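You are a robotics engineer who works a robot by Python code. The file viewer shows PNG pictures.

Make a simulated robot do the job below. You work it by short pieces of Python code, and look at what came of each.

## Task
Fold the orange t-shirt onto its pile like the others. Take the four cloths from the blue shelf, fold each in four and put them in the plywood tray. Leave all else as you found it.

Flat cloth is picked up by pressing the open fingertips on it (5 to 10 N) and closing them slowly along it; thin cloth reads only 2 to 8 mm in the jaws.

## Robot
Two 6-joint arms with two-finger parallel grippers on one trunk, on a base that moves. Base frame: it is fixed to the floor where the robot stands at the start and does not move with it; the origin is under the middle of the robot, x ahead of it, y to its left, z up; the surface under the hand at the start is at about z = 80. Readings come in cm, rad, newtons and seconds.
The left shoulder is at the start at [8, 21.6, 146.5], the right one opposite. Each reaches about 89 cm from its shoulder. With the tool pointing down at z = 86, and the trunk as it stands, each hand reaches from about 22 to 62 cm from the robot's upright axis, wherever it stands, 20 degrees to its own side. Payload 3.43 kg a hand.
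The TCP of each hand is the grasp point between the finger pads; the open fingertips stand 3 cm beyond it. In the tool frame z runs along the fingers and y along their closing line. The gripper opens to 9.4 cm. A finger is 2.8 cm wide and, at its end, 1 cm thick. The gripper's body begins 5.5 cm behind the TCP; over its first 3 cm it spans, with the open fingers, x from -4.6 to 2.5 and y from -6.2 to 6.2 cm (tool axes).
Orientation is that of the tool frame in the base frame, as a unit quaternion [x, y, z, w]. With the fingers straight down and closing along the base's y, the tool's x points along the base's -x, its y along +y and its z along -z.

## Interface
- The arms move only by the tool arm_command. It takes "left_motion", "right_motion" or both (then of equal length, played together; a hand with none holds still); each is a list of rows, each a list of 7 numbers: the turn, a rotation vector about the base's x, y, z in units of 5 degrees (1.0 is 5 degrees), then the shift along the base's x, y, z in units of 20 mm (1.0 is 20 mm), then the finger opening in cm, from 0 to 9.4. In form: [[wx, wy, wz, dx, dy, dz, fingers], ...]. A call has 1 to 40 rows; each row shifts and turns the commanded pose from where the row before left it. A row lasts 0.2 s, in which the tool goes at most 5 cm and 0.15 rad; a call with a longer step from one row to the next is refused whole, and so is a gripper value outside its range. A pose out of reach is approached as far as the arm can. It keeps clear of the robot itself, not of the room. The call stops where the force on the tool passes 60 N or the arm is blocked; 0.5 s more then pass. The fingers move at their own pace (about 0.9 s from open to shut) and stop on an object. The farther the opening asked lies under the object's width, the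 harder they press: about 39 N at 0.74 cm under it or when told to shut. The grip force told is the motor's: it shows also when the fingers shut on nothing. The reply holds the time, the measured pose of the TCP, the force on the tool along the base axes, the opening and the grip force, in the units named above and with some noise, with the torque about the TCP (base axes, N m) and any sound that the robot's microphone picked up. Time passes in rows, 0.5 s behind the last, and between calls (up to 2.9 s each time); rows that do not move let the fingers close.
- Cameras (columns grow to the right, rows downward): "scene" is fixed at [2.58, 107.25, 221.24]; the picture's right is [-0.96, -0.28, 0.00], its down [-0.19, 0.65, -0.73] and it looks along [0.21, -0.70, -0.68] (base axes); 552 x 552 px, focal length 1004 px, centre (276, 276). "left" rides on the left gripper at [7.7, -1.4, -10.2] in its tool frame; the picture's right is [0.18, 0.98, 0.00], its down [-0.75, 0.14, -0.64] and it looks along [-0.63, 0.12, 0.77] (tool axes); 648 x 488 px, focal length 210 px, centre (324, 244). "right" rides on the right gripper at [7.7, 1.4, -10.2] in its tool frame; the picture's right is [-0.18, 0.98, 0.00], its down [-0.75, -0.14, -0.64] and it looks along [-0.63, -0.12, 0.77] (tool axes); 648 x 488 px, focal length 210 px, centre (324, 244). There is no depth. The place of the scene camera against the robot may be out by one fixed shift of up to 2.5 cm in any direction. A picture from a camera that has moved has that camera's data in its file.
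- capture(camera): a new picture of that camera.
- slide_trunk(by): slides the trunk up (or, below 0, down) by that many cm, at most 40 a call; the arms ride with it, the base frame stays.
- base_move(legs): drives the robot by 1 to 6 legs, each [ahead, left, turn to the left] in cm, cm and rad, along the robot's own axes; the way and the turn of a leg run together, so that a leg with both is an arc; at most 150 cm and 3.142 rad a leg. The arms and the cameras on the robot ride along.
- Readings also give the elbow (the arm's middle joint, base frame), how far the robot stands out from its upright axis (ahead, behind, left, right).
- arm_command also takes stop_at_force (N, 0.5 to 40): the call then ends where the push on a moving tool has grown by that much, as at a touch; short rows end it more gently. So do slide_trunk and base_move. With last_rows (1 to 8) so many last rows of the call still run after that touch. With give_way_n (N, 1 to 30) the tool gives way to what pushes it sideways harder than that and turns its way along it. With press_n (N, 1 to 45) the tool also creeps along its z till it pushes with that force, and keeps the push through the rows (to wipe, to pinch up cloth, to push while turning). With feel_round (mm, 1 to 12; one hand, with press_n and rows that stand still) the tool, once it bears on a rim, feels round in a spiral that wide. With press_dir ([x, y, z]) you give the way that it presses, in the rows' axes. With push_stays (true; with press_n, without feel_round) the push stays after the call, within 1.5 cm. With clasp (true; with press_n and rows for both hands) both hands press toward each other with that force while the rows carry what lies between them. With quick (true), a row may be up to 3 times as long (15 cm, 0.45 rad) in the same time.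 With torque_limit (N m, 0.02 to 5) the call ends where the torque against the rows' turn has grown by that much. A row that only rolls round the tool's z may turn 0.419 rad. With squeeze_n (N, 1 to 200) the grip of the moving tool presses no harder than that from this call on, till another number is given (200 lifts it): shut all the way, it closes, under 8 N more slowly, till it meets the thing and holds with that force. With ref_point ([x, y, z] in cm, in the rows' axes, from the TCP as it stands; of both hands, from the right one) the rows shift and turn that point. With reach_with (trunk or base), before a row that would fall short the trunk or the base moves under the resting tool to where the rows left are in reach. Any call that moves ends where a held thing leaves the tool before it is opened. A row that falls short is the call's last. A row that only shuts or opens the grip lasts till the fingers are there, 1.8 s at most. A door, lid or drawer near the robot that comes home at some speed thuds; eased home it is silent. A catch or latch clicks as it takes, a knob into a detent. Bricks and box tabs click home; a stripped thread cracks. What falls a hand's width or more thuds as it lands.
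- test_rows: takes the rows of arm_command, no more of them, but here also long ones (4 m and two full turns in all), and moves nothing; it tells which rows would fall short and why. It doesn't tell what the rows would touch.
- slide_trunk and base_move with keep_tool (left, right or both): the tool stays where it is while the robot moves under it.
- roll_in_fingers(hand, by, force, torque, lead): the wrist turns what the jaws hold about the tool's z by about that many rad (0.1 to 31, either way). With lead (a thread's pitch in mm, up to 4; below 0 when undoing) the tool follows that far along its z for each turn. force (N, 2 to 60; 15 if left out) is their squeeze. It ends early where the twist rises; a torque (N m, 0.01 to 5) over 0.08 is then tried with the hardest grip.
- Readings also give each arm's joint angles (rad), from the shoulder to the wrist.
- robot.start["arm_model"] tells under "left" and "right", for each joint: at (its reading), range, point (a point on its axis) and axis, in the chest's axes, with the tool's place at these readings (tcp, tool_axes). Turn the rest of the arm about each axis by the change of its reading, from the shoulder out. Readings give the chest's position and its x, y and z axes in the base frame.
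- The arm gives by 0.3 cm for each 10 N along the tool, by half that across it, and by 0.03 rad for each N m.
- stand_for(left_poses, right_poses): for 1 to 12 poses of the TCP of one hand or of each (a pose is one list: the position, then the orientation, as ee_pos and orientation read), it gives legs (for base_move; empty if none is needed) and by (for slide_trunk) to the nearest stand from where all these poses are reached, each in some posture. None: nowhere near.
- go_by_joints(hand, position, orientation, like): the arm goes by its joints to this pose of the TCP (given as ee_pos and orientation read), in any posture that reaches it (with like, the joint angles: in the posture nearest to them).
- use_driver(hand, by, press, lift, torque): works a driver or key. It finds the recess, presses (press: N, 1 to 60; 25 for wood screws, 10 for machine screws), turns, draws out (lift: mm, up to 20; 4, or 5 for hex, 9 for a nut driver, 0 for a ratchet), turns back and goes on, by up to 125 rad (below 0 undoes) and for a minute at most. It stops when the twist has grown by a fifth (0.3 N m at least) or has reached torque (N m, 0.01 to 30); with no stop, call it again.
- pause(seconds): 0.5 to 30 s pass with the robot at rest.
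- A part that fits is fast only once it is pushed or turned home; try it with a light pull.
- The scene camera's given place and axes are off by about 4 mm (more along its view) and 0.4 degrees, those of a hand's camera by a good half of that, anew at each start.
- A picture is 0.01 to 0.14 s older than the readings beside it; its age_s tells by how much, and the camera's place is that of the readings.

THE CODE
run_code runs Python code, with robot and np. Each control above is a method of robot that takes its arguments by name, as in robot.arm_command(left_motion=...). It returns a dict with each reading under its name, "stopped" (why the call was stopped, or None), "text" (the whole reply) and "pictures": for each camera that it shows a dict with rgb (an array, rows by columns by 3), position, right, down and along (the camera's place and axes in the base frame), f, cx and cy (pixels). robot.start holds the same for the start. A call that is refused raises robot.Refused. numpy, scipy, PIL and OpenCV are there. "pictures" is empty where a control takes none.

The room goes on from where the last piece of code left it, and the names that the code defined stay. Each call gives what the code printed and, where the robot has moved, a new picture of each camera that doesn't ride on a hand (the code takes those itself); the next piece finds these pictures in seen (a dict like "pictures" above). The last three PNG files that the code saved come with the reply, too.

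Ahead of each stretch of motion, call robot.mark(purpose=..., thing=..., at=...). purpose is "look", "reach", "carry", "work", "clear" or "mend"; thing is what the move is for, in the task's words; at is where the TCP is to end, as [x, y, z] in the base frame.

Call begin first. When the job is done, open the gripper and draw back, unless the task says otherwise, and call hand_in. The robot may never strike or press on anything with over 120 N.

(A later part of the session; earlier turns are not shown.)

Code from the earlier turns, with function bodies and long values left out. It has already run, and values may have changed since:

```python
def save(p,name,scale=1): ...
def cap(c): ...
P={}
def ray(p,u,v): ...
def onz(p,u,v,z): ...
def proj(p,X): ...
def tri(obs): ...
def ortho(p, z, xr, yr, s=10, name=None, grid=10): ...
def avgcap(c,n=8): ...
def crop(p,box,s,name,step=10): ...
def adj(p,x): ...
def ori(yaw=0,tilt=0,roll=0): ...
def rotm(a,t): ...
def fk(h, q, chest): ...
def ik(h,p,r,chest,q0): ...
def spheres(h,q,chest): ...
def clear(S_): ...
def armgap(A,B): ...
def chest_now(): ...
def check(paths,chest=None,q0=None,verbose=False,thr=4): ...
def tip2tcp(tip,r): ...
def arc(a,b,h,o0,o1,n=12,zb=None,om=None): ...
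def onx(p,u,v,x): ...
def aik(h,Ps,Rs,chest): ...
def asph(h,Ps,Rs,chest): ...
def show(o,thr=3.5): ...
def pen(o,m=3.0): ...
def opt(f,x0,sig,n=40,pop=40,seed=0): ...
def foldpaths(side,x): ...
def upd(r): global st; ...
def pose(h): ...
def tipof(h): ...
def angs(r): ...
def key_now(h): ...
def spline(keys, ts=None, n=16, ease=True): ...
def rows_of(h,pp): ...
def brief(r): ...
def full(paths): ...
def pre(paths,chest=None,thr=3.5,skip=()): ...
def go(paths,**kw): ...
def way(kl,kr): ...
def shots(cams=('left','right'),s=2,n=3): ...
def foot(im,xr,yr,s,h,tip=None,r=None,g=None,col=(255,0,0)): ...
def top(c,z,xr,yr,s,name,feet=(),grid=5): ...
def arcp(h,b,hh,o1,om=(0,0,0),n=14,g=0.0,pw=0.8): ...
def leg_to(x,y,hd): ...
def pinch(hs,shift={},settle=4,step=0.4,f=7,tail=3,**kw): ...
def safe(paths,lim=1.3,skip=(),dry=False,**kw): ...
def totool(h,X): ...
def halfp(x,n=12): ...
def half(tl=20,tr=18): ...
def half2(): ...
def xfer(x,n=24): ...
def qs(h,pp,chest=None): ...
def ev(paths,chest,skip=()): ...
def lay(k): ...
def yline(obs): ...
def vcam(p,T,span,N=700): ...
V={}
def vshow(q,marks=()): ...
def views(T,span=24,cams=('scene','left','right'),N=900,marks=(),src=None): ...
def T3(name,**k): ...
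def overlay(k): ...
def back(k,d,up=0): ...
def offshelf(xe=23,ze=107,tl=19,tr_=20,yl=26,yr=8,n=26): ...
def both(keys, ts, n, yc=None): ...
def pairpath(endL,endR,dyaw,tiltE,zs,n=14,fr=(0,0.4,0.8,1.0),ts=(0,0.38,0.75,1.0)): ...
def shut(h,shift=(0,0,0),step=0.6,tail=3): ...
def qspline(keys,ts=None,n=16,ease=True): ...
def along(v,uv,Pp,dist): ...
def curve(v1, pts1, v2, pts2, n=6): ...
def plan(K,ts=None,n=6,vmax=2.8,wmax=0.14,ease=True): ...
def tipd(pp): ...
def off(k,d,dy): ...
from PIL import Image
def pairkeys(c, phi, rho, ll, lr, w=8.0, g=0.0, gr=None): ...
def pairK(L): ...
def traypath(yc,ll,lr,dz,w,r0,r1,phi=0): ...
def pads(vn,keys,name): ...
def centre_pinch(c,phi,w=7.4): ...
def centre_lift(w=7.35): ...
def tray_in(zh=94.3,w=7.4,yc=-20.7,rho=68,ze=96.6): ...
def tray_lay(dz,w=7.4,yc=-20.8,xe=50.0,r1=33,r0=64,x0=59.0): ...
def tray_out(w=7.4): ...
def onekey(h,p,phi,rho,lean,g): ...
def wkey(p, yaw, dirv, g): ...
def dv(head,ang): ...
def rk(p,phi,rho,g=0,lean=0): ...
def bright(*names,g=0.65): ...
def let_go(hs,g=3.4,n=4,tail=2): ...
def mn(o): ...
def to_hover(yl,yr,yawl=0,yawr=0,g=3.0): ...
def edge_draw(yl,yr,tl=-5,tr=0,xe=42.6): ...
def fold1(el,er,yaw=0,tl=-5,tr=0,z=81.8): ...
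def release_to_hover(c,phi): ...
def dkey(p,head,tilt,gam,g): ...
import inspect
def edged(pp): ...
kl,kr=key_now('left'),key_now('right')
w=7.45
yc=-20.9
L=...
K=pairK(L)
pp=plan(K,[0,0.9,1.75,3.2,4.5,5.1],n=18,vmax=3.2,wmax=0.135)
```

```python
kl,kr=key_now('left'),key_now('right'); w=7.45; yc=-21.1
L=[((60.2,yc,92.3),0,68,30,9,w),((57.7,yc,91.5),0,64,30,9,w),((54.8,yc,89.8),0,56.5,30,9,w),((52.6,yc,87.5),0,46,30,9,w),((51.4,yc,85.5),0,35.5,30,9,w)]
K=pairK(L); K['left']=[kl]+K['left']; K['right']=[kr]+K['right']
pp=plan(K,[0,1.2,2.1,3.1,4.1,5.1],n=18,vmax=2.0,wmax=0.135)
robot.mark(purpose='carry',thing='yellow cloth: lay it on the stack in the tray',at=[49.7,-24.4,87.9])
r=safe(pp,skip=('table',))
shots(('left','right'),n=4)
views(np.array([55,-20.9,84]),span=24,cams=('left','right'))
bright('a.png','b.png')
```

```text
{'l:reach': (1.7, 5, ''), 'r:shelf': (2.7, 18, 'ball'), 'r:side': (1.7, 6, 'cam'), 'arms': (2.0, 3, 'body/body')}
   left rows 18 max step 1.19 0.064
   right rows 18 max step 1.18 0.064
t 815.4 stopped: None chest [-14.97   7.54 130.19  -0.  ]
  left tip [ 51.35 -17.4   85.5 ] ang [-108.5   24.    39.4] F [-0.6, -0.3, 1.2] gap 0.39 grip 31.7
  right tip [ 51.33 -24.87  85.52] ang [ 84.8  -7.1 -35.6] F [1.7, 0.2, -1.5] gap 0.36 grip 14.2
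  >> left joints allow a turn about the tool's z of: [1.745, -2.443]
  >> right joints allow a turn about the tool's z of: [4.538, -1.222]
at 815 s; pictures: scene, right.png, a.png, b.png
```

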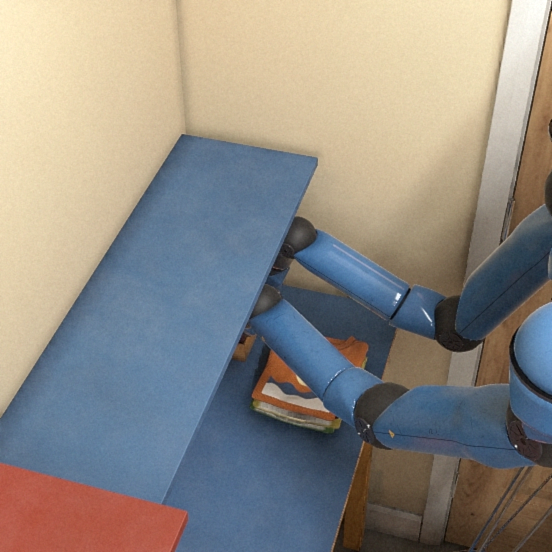

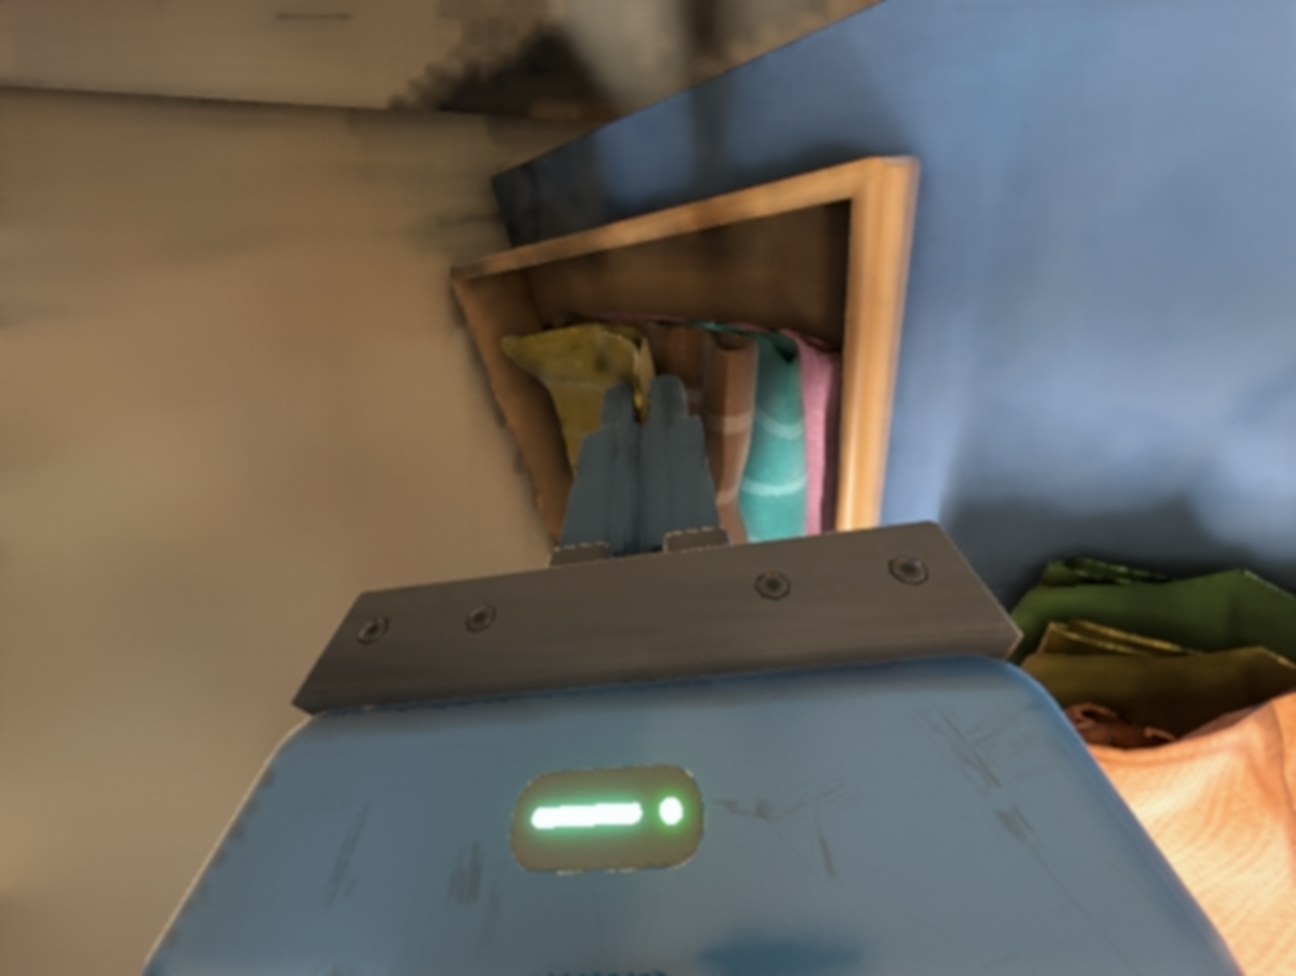

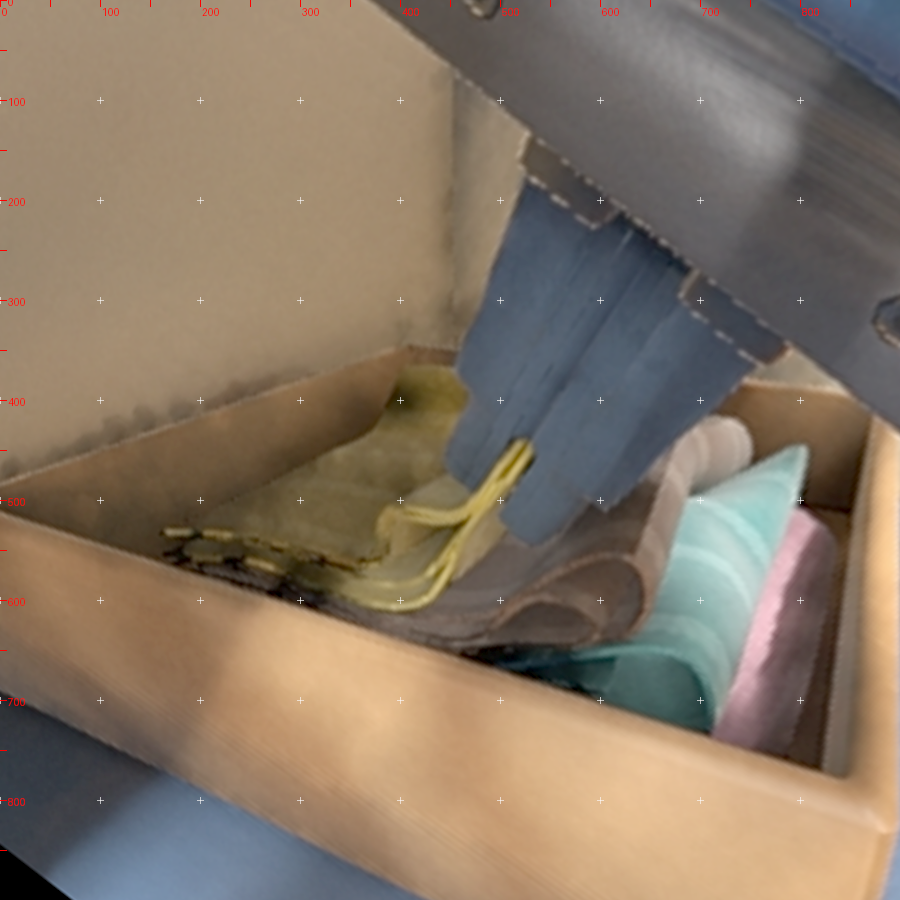

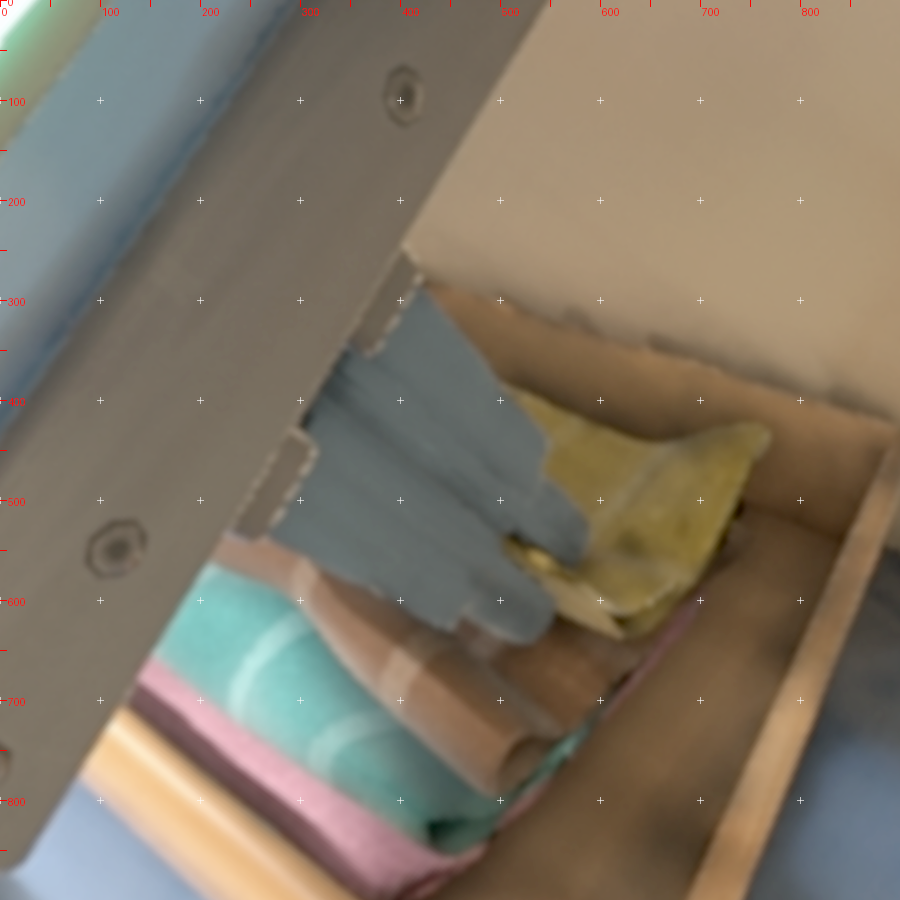

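```python
T3('far right corner',l=(405,365),r=(765,428))
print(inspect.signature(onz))
for uv in [(163,530),(170,555),(250,540),(365,565),(380,515),(420,512),(460,515),(400,605),(520,445)]:
    v=V['l']; d=np.array(v['along'])+np.array(v['right'])*(uv[0]-v['cx'])/v['f']+np.array(v['down'])*(uv[1]-v['cy'])/v['f']
    t=(-15.0-v['position'][1])/d[1]; print(uv,(np.array(v['position'])+t*d).round(2))
views(np.array([55.5,-15.5,84]),span=13,cams=('left',)); bright('a.png',g=0.55)
```

```text
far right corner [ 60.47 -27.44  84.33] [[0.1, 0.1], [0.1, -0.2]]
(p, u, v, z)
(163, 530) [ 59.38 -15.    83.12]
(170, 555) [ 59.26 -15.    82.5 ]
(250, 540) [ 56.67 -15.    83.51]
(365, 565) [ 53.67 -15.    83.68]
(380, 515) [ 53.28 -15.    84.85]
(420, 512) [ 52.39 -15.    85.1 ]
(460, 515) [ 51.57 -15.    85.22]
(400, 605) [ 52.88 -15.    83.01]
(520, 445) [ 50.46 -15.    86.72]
at 815 s; pictures: a.png
```

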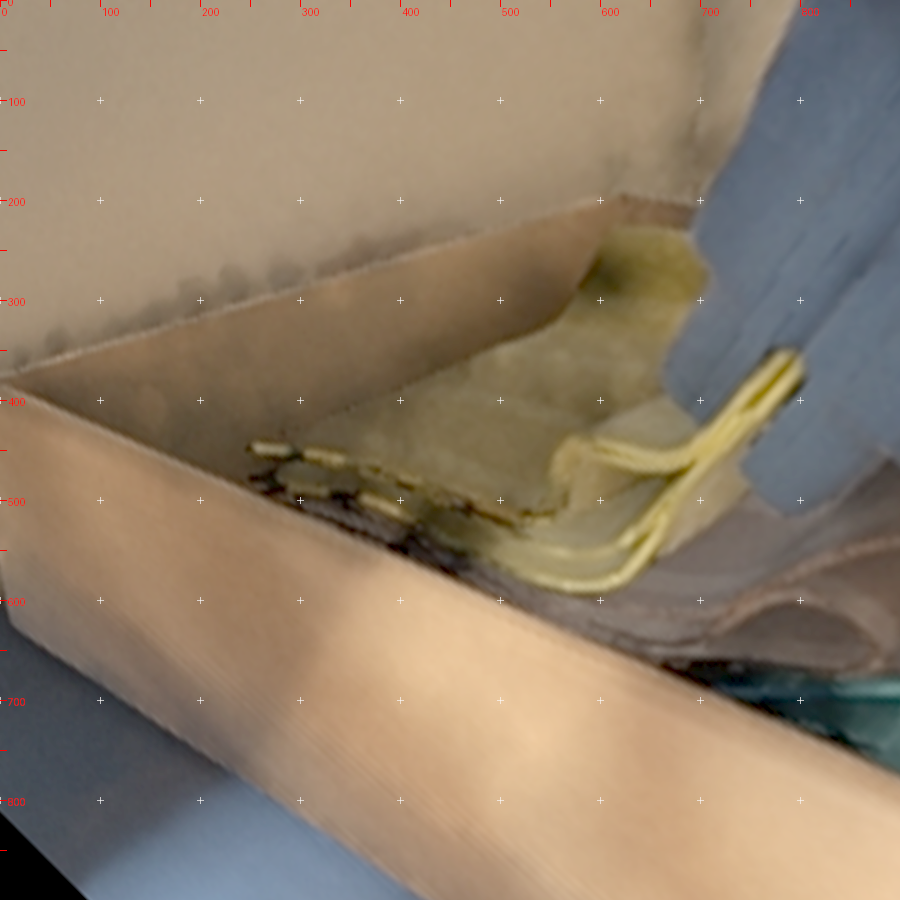

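```python
robot.mark(purpose='clear',thing='yellow cloth in the tray',at=[45.5,-24.4,90.8])
r=let_go(['left','right'],g=3.4,n=3,tail=2)
shots(('left','right'),n=4)
views(np.array([54,-20.9,84.5]),span=22,cams=('left','right'))
bright('a.png','b.png')
```

```text
t 817.2 stopped: None chest [-14.97   7.54 130.19  -0.  ]
  left tip [ 52.46 -17.31  86.2 ] ang [-108.3   24.    39.3] F [-2.5, -0.5, 0.4] gap 3.39 grip 0.1
  right tip [ 52.44 -24.84  86.29] ang [ 84.8  -7.1 -35.6] F [-0.1, -0.1, -2.9] gap 3.36 grip 0.0
  >> left joints allow a turn about the tool's z of: [1.745, -2.443]
  >> right joints allow a turn about the tool's z of: [4.538, -1.222]
at 817 s; pictures: scene, right.png, a.png, b.png
```

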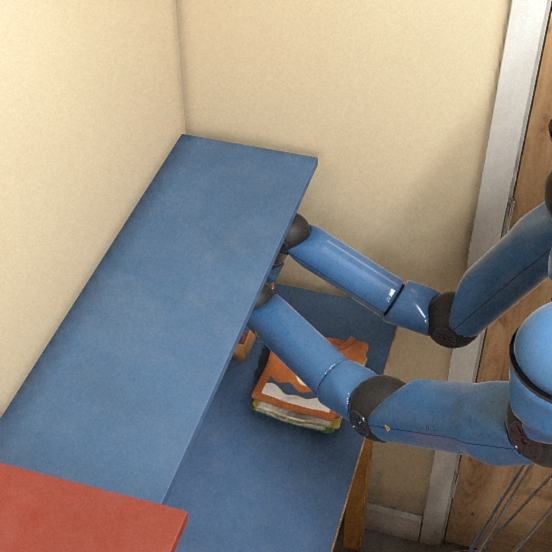

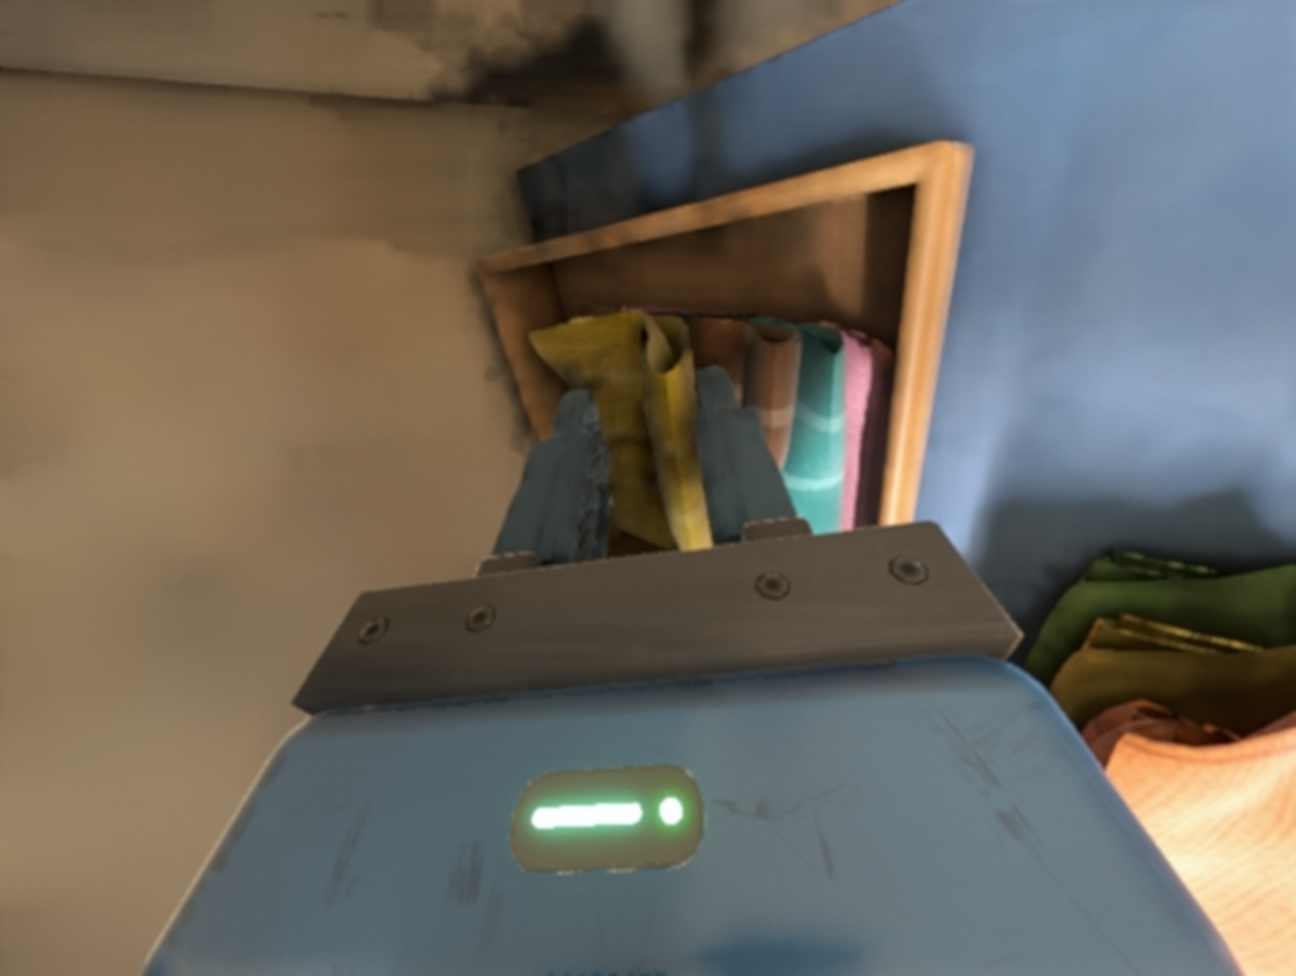

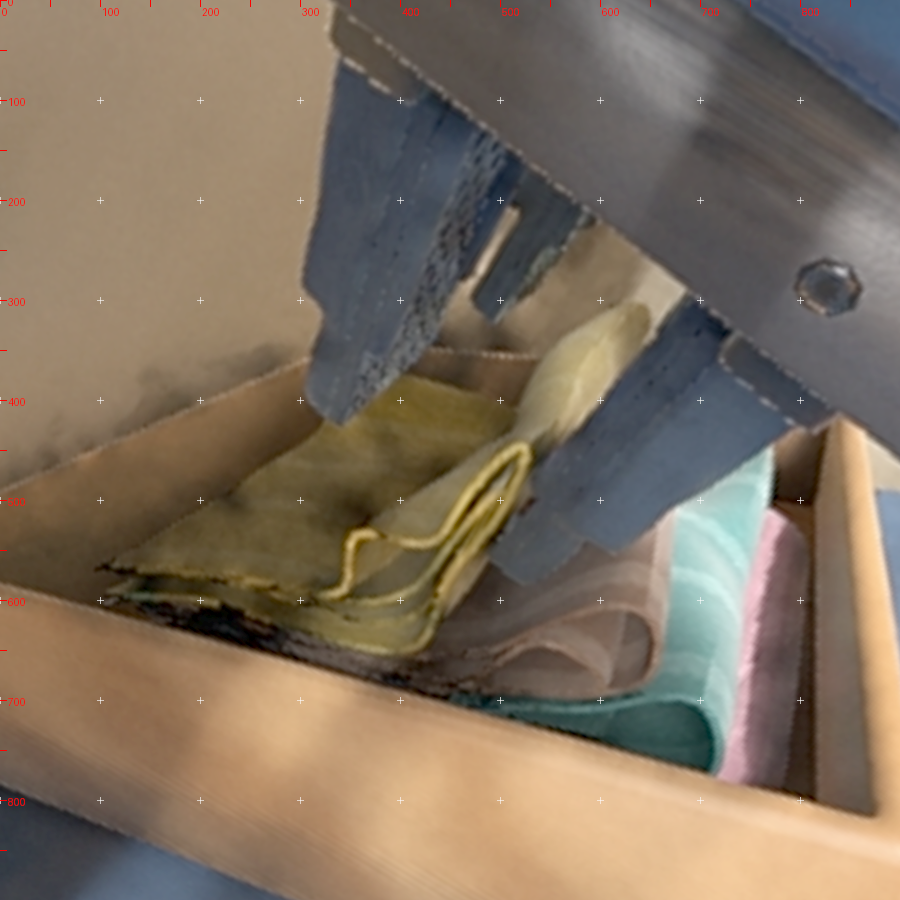

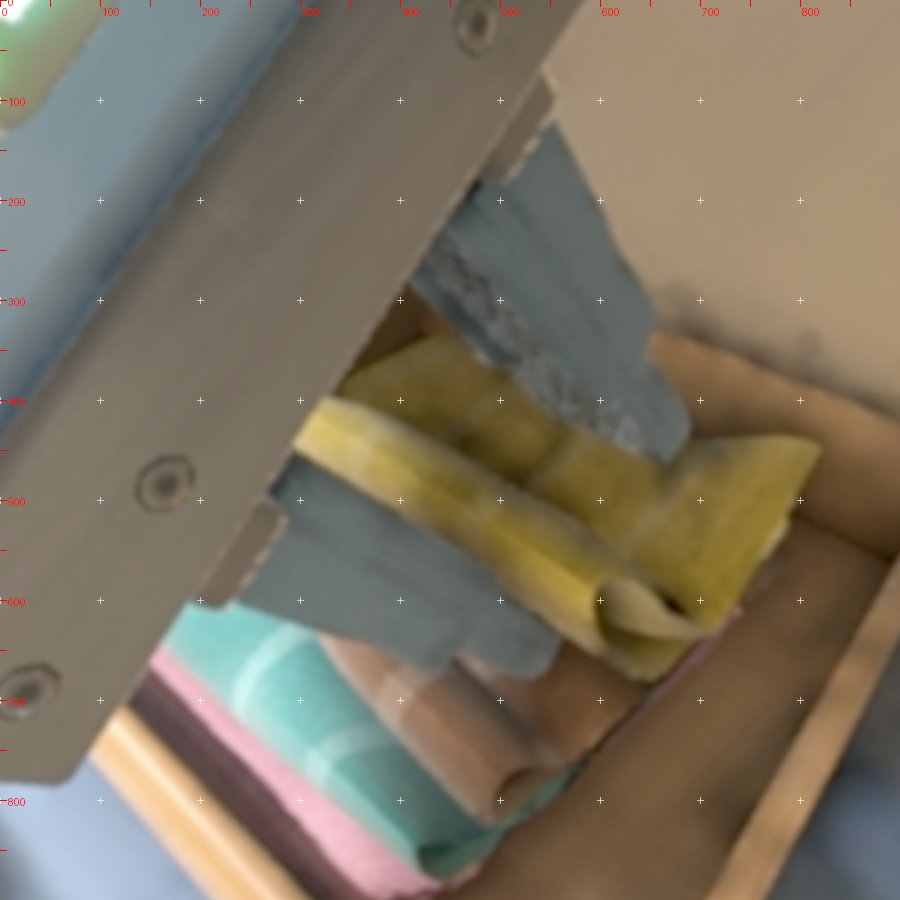

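```python
kl,kr=key_now('left'),key_now('right'); c=(np.array(kl[:3])+np.array(kr[:3]))/2; w=7.5
L=[((c[0]-1.4,c[1],c[2]+1.15),0,40,30,9,w,3.4),((c[0]-3.8,c[1],c[2]+3.2),0,46,30,9,w,3.4)]
K=pairK(L); K['left']=[kl]+K['left']; K['right']=[kr]+K['right']
pp=plan(K,[0,1,2.2],n=6,vmax=1.2,wmax=0.1)
r=safe(pp,skip=('table',))
shots(('left','right'),n=4)
views(np.array([54,-20.9,84.5]),span=24,cams=('left','right'))
bright('a.png','b.png')
```

```text
{'l:reach': (3.4, 0, ''), 'r:shelf': (1.8, 0, 'ball'), 'r:side': (1.7, 0, 'cam'), 'arms': (2.1, 6, 'body/body')}
   left rows 6 max step 1.16 0.04
   right rows 6 max step 1.15 0.04
t 819.1 stopped: None chest [-14.98   7.55 130.19  -0.  ]
  left tip [ 48.56 -17.36  89.54] ang [-112.6   20.5   50.3] F [0.8, -0.9, -0.1] gap 3.39 grip 0.0
  right tip [ 48.64 -24.79  89.46] ang [ 83.6  -6.  -46.3] F [1.3, -0.8, -2.6] gap 3.36 grip 0.0
  >> left joints allow a turn about the tool's z of: [1.92, -2.443]
  >> right joints allow a turn about the tool's z of: [4.538, -1.222]
at 819 s; pictures: scene, right.png, a.png, b.png
```

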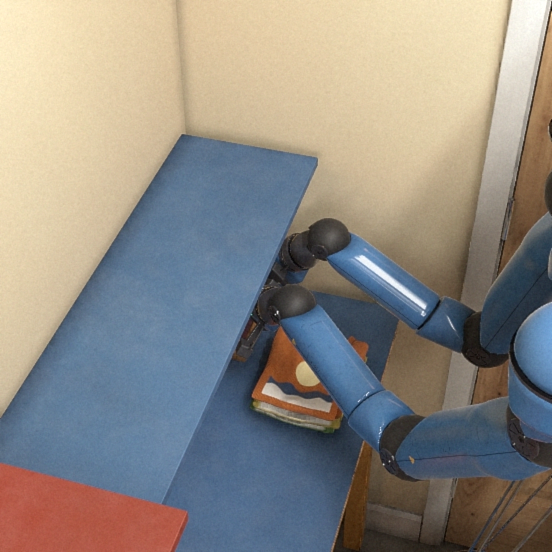

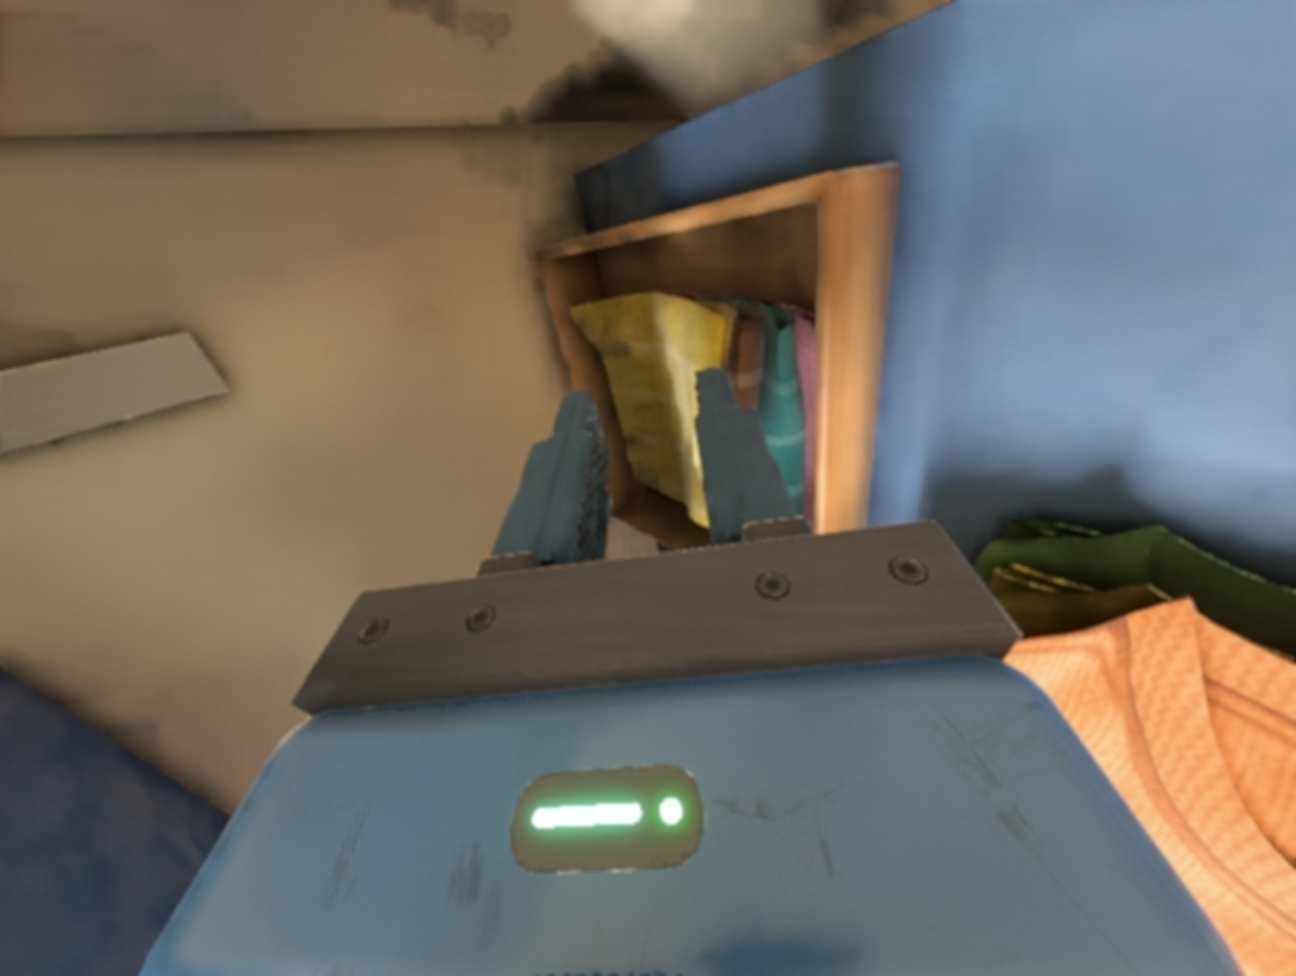

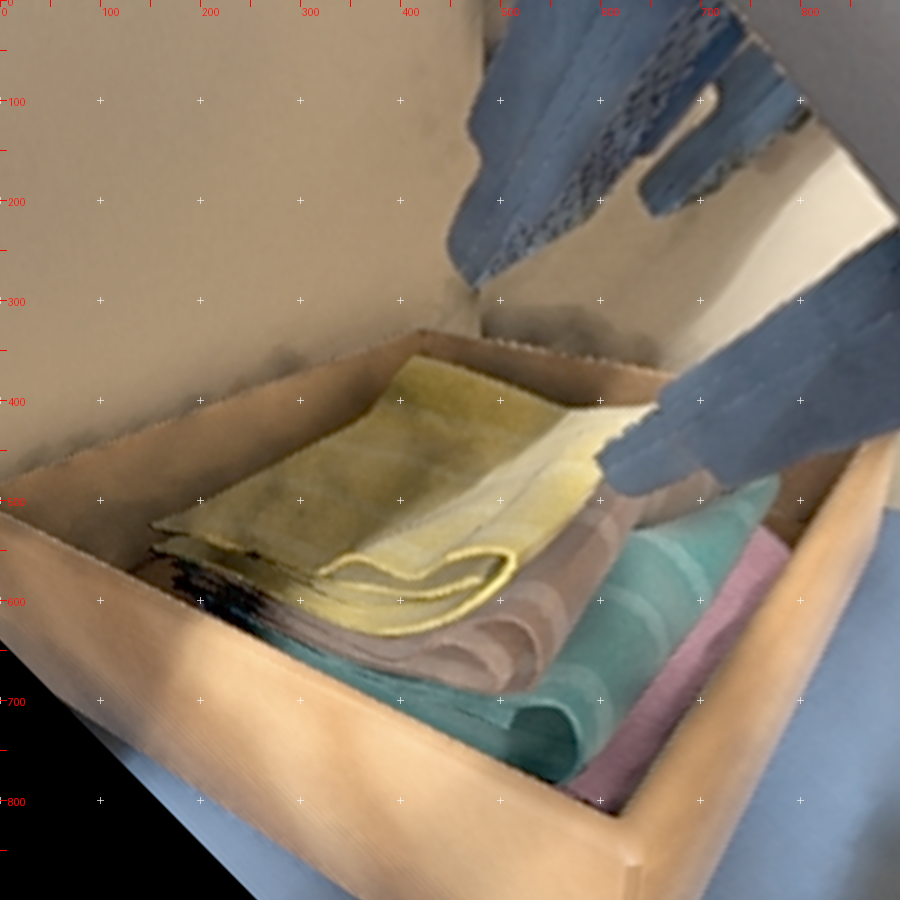

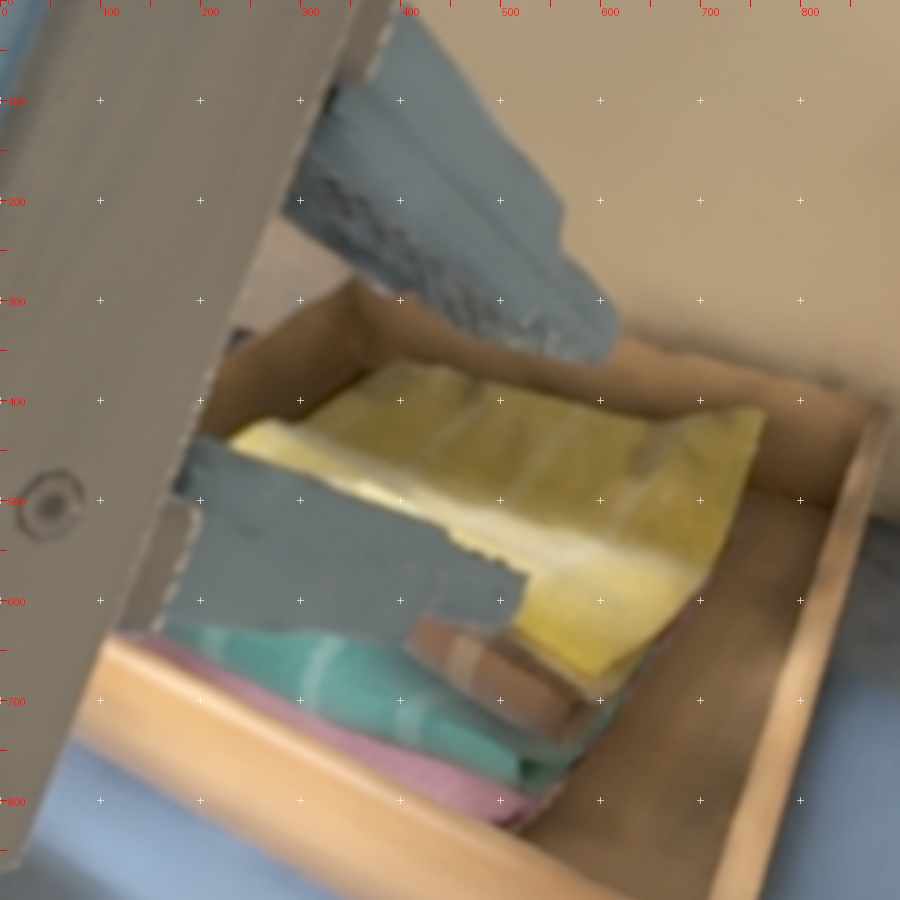

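```python
kl,kr=key_now('left'),key_now('right')
L=[((42.5,-20.2,94.3),0,49,30,9,8.5,5.0),((34.5,-18,100),0,48,30,9,11,7.0)]
K=pairK(L); K['left']=[kl]+K['left']; K['right']=[kr]+K['right']
pp=plan(K,[0,1,2.2],n=8,vmax=2.8,wmax=0.12)
robot.mark(purpose='clear',thing='tray with the four cloths',at=[32.3,-23,102])
r=safe(pp)
shots(('scene','left','right'),n=5)
views(np.array([53,-21,84]),span=26,cams=('left','right'))
bright('a.png','b.png')
Image.open('a.png').save('c.png')
views(np.array([31,-9,86]),span=40,cams=('scene',))
```

```text
{'r:joint': (1.4, 9, 'j4'), 'r:side': (1.7, 0, 'cam'), 'arms': (2.1, 0, 'body/body'), 'l:in:joint': (3.1, 9, 'j1')}
   left rows 9 max step 2.64 0.015
   right rows 9 max step 2.57 0.016
t 821.5 stopped: None chest [-14.97   7.54 130.19  -0.  ]
  left tip [ 34.52 -12.46  99.94] ang [-113.2   19.2   52.1] F [-0.4, -1.2, 0.7] gap 7.08 grip 0.0
  right tip [ 34.48 -23.48  99.98] ang [ 83.4  -6.3 -48.8] F [1.1, -1.3, -2.4] gap 7.08 grip 0.1
  >> left joints allow a turn about the tool's z of: [1.92, -4.014]
  >> right joints allow a turn about the tool's z of: [4.712, -1.222]
at 822 s; pictures: scene, b.png, c.png, a.png
```

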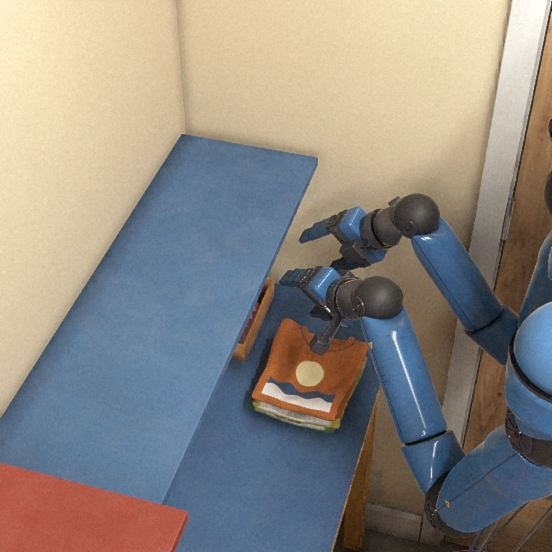

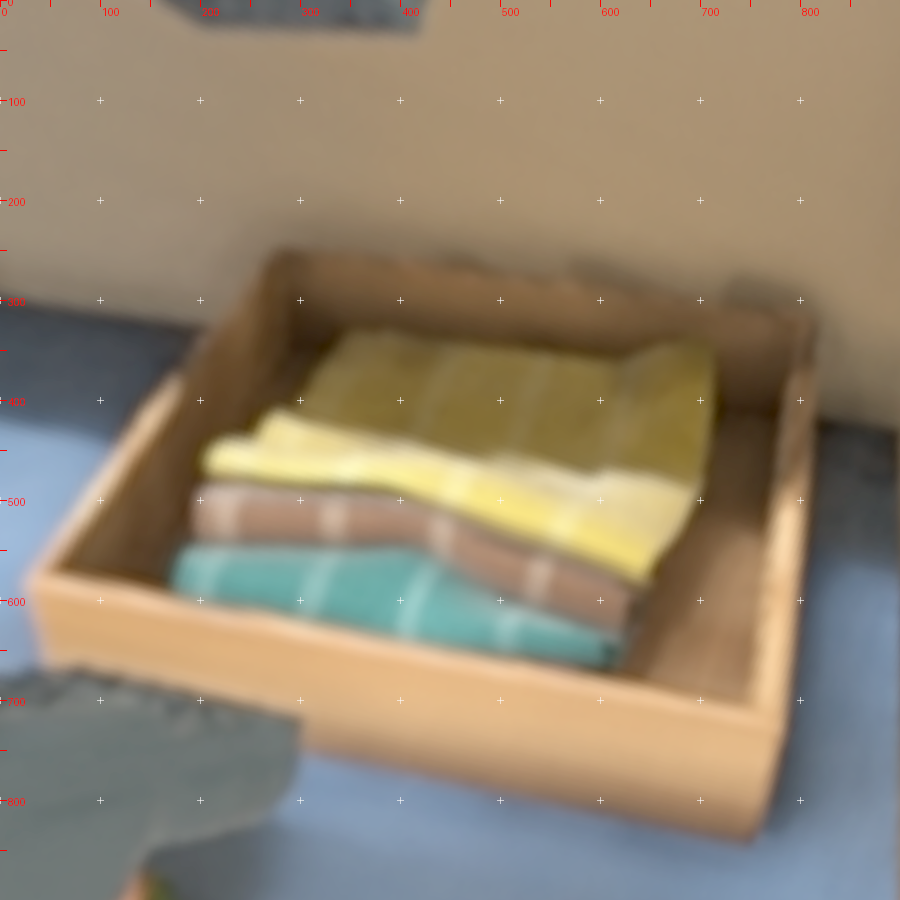

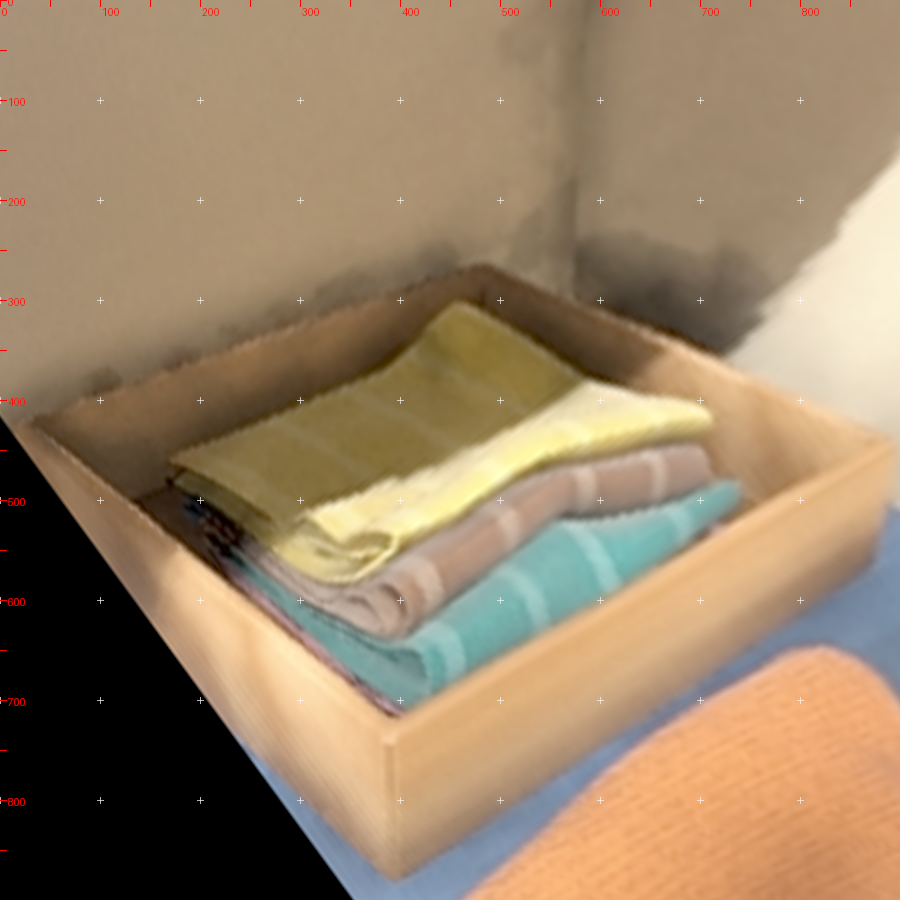

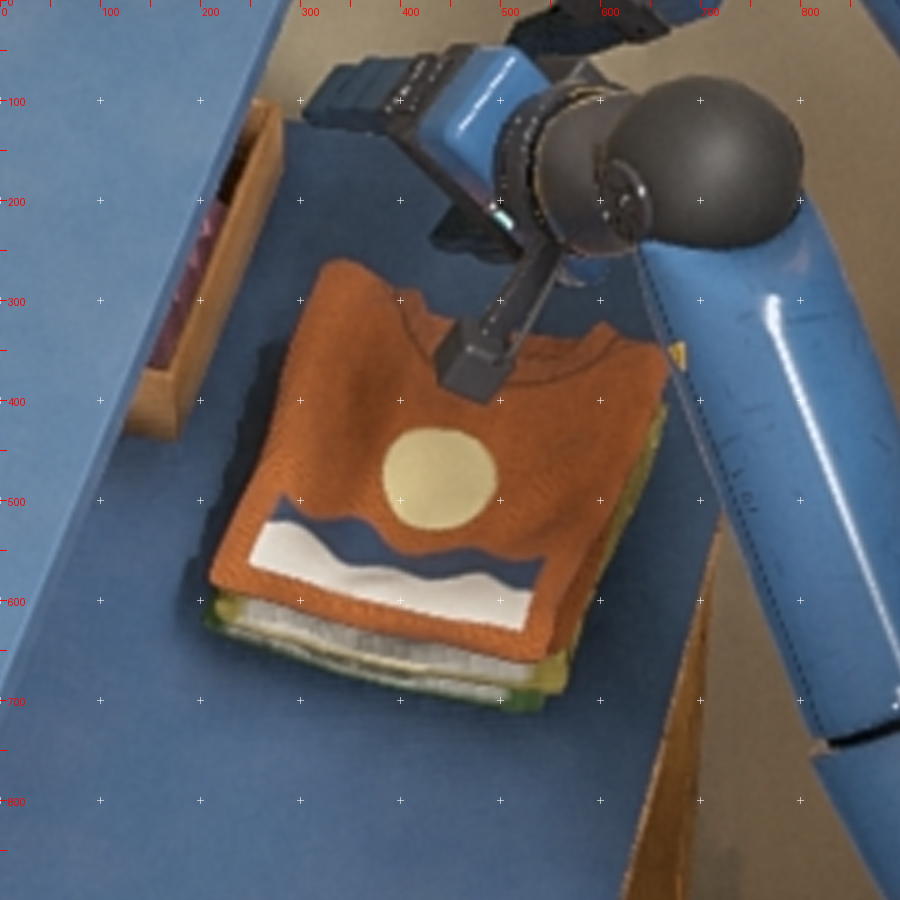

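```python
s0=robot.start['pictures']['scene']['rgb']; s1=P['scene']['rgb']
im=Image.fromarray(np.hstack([np.asarray(s0).astype(np.uint8),np.asarray(s1).astype(np.uint8)])).resize((1656,828),Image.BICUBIC); im.save('cmp.png')
views(np.array([53,-21,84]),span=26,cams=('left','right'))
T3('yellow far left',l=(170,458),r=(345,333)); T3('yellow far right',l=(460,302),r=(712,347))
T3('yellow near left',l=(392,542),r=(205,458)); T3('yellow near right',l=(712,420),r=(648,575))
T3('tray near left rim',l=(392,735),r=(32,578)); T3('tray near right rim',l=(893,440),r=(785,728))
im.save('cmp.png')
```

```text
yellow far left [ 59.65 -15.55  82.88] [[-0.4, -0.8], [-0.1, 0.8]]
yellow far right [ 60.19 -27.73  84.12] [[0.3, 0.8], [0.1, -1.0]]
yellow near left [ 48.71 -15.39  85.71] [[-1.9, -4.0], [-0.7, 3.9]]
yellow near right [ 48.63 -27.34  84.53] [[-0.4, -0.7], [-0.2, 0.9]]
tray near left rim [ 44.73 -12.16  84.27] [[-1.1, -2.2], [-0.6, 2.0]]
tray near right rim [ 44.9  -31.07  84.06] [[-0.3, -0.4], [-0.1, 0.6]]
at 822 s; pictures: a.png, b.png, cmp.png
```

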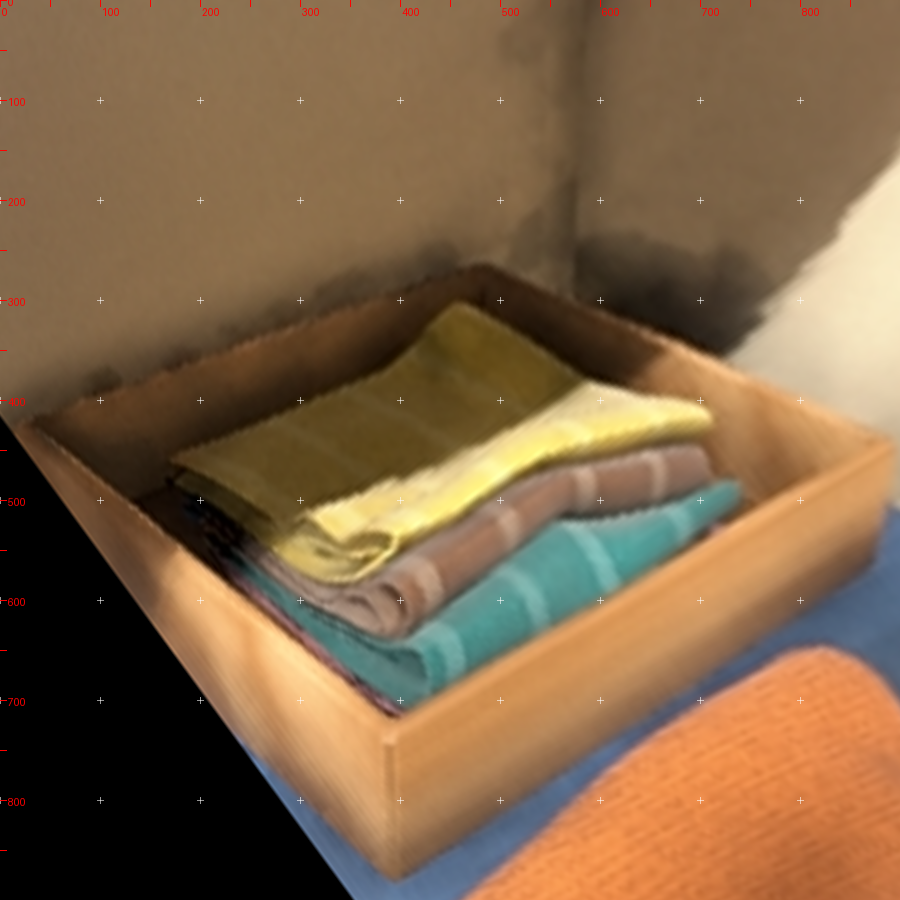

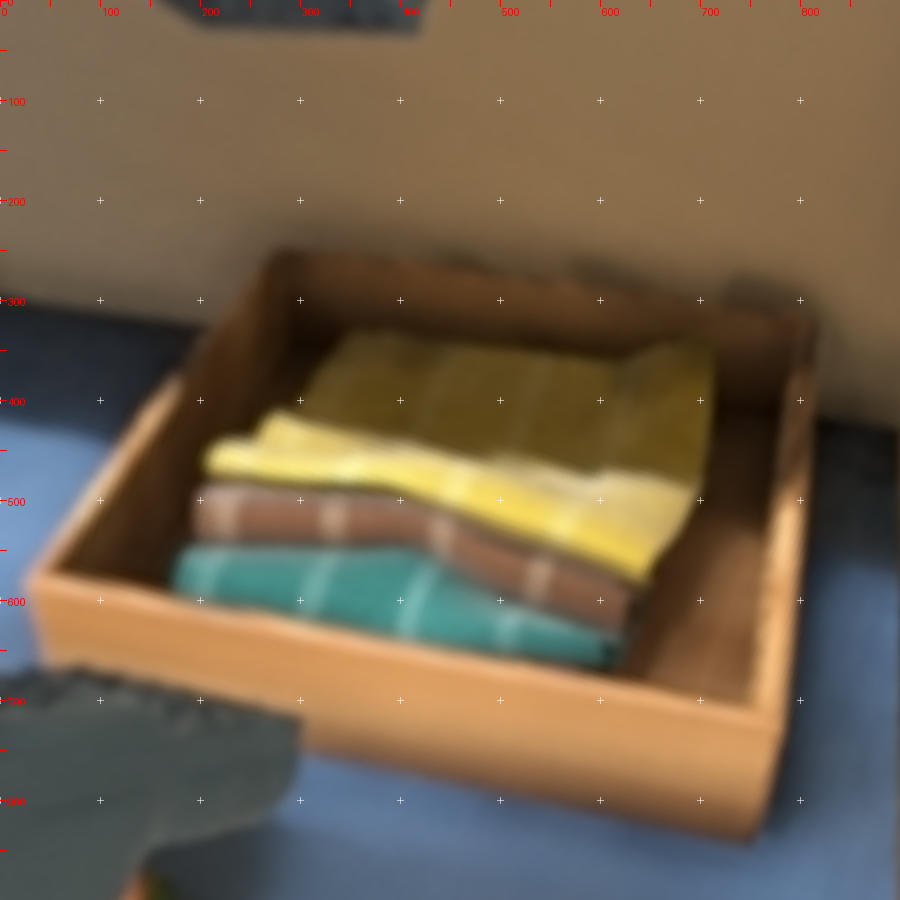

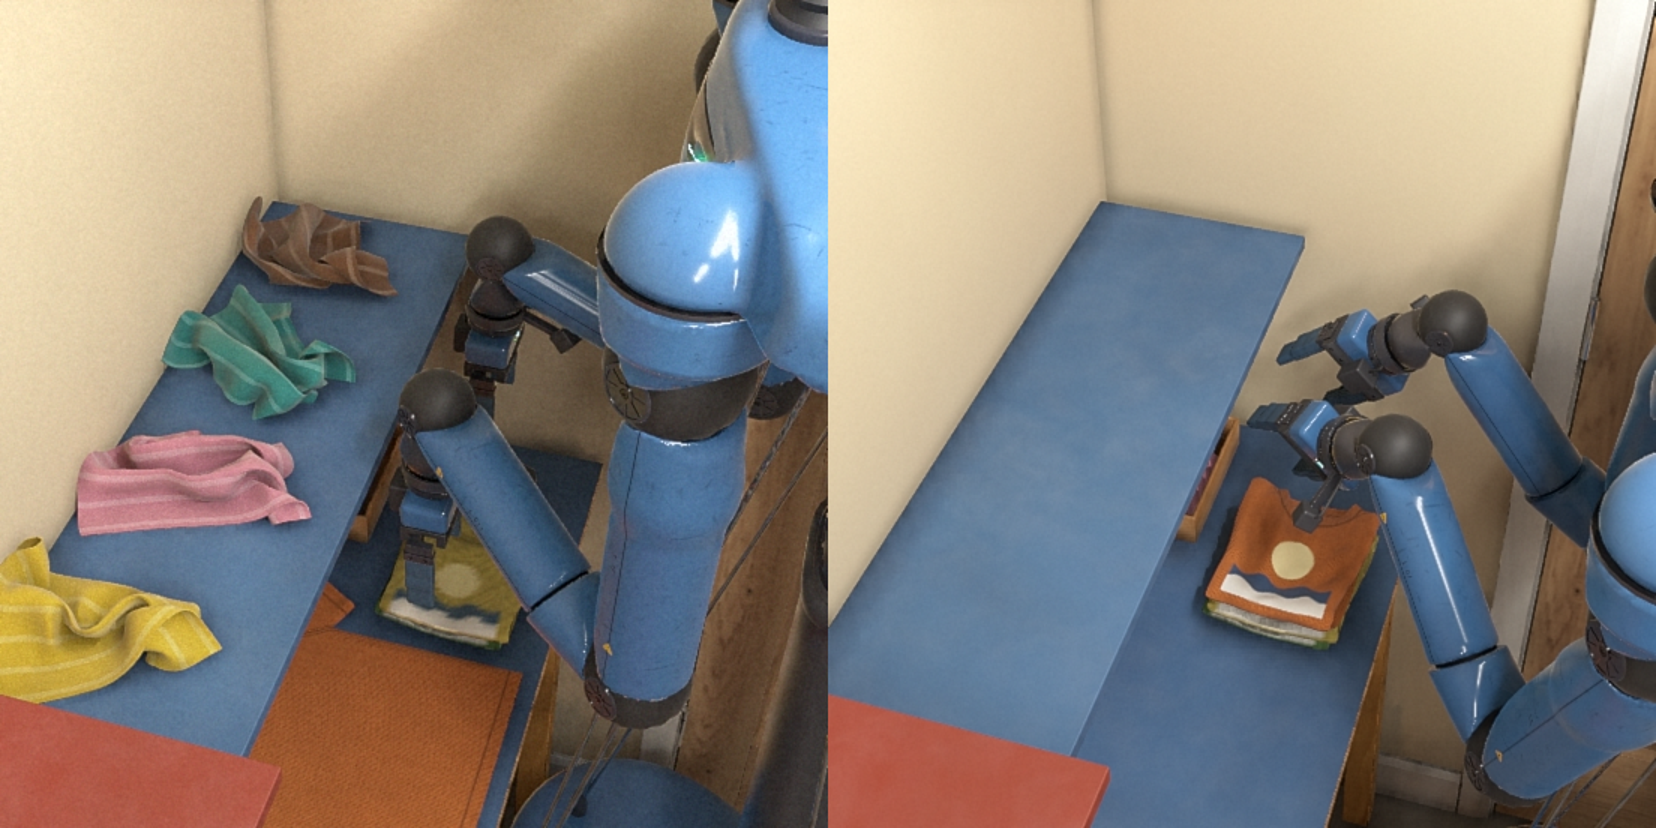

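Request:
hand_in()

```text
Handed in.
```

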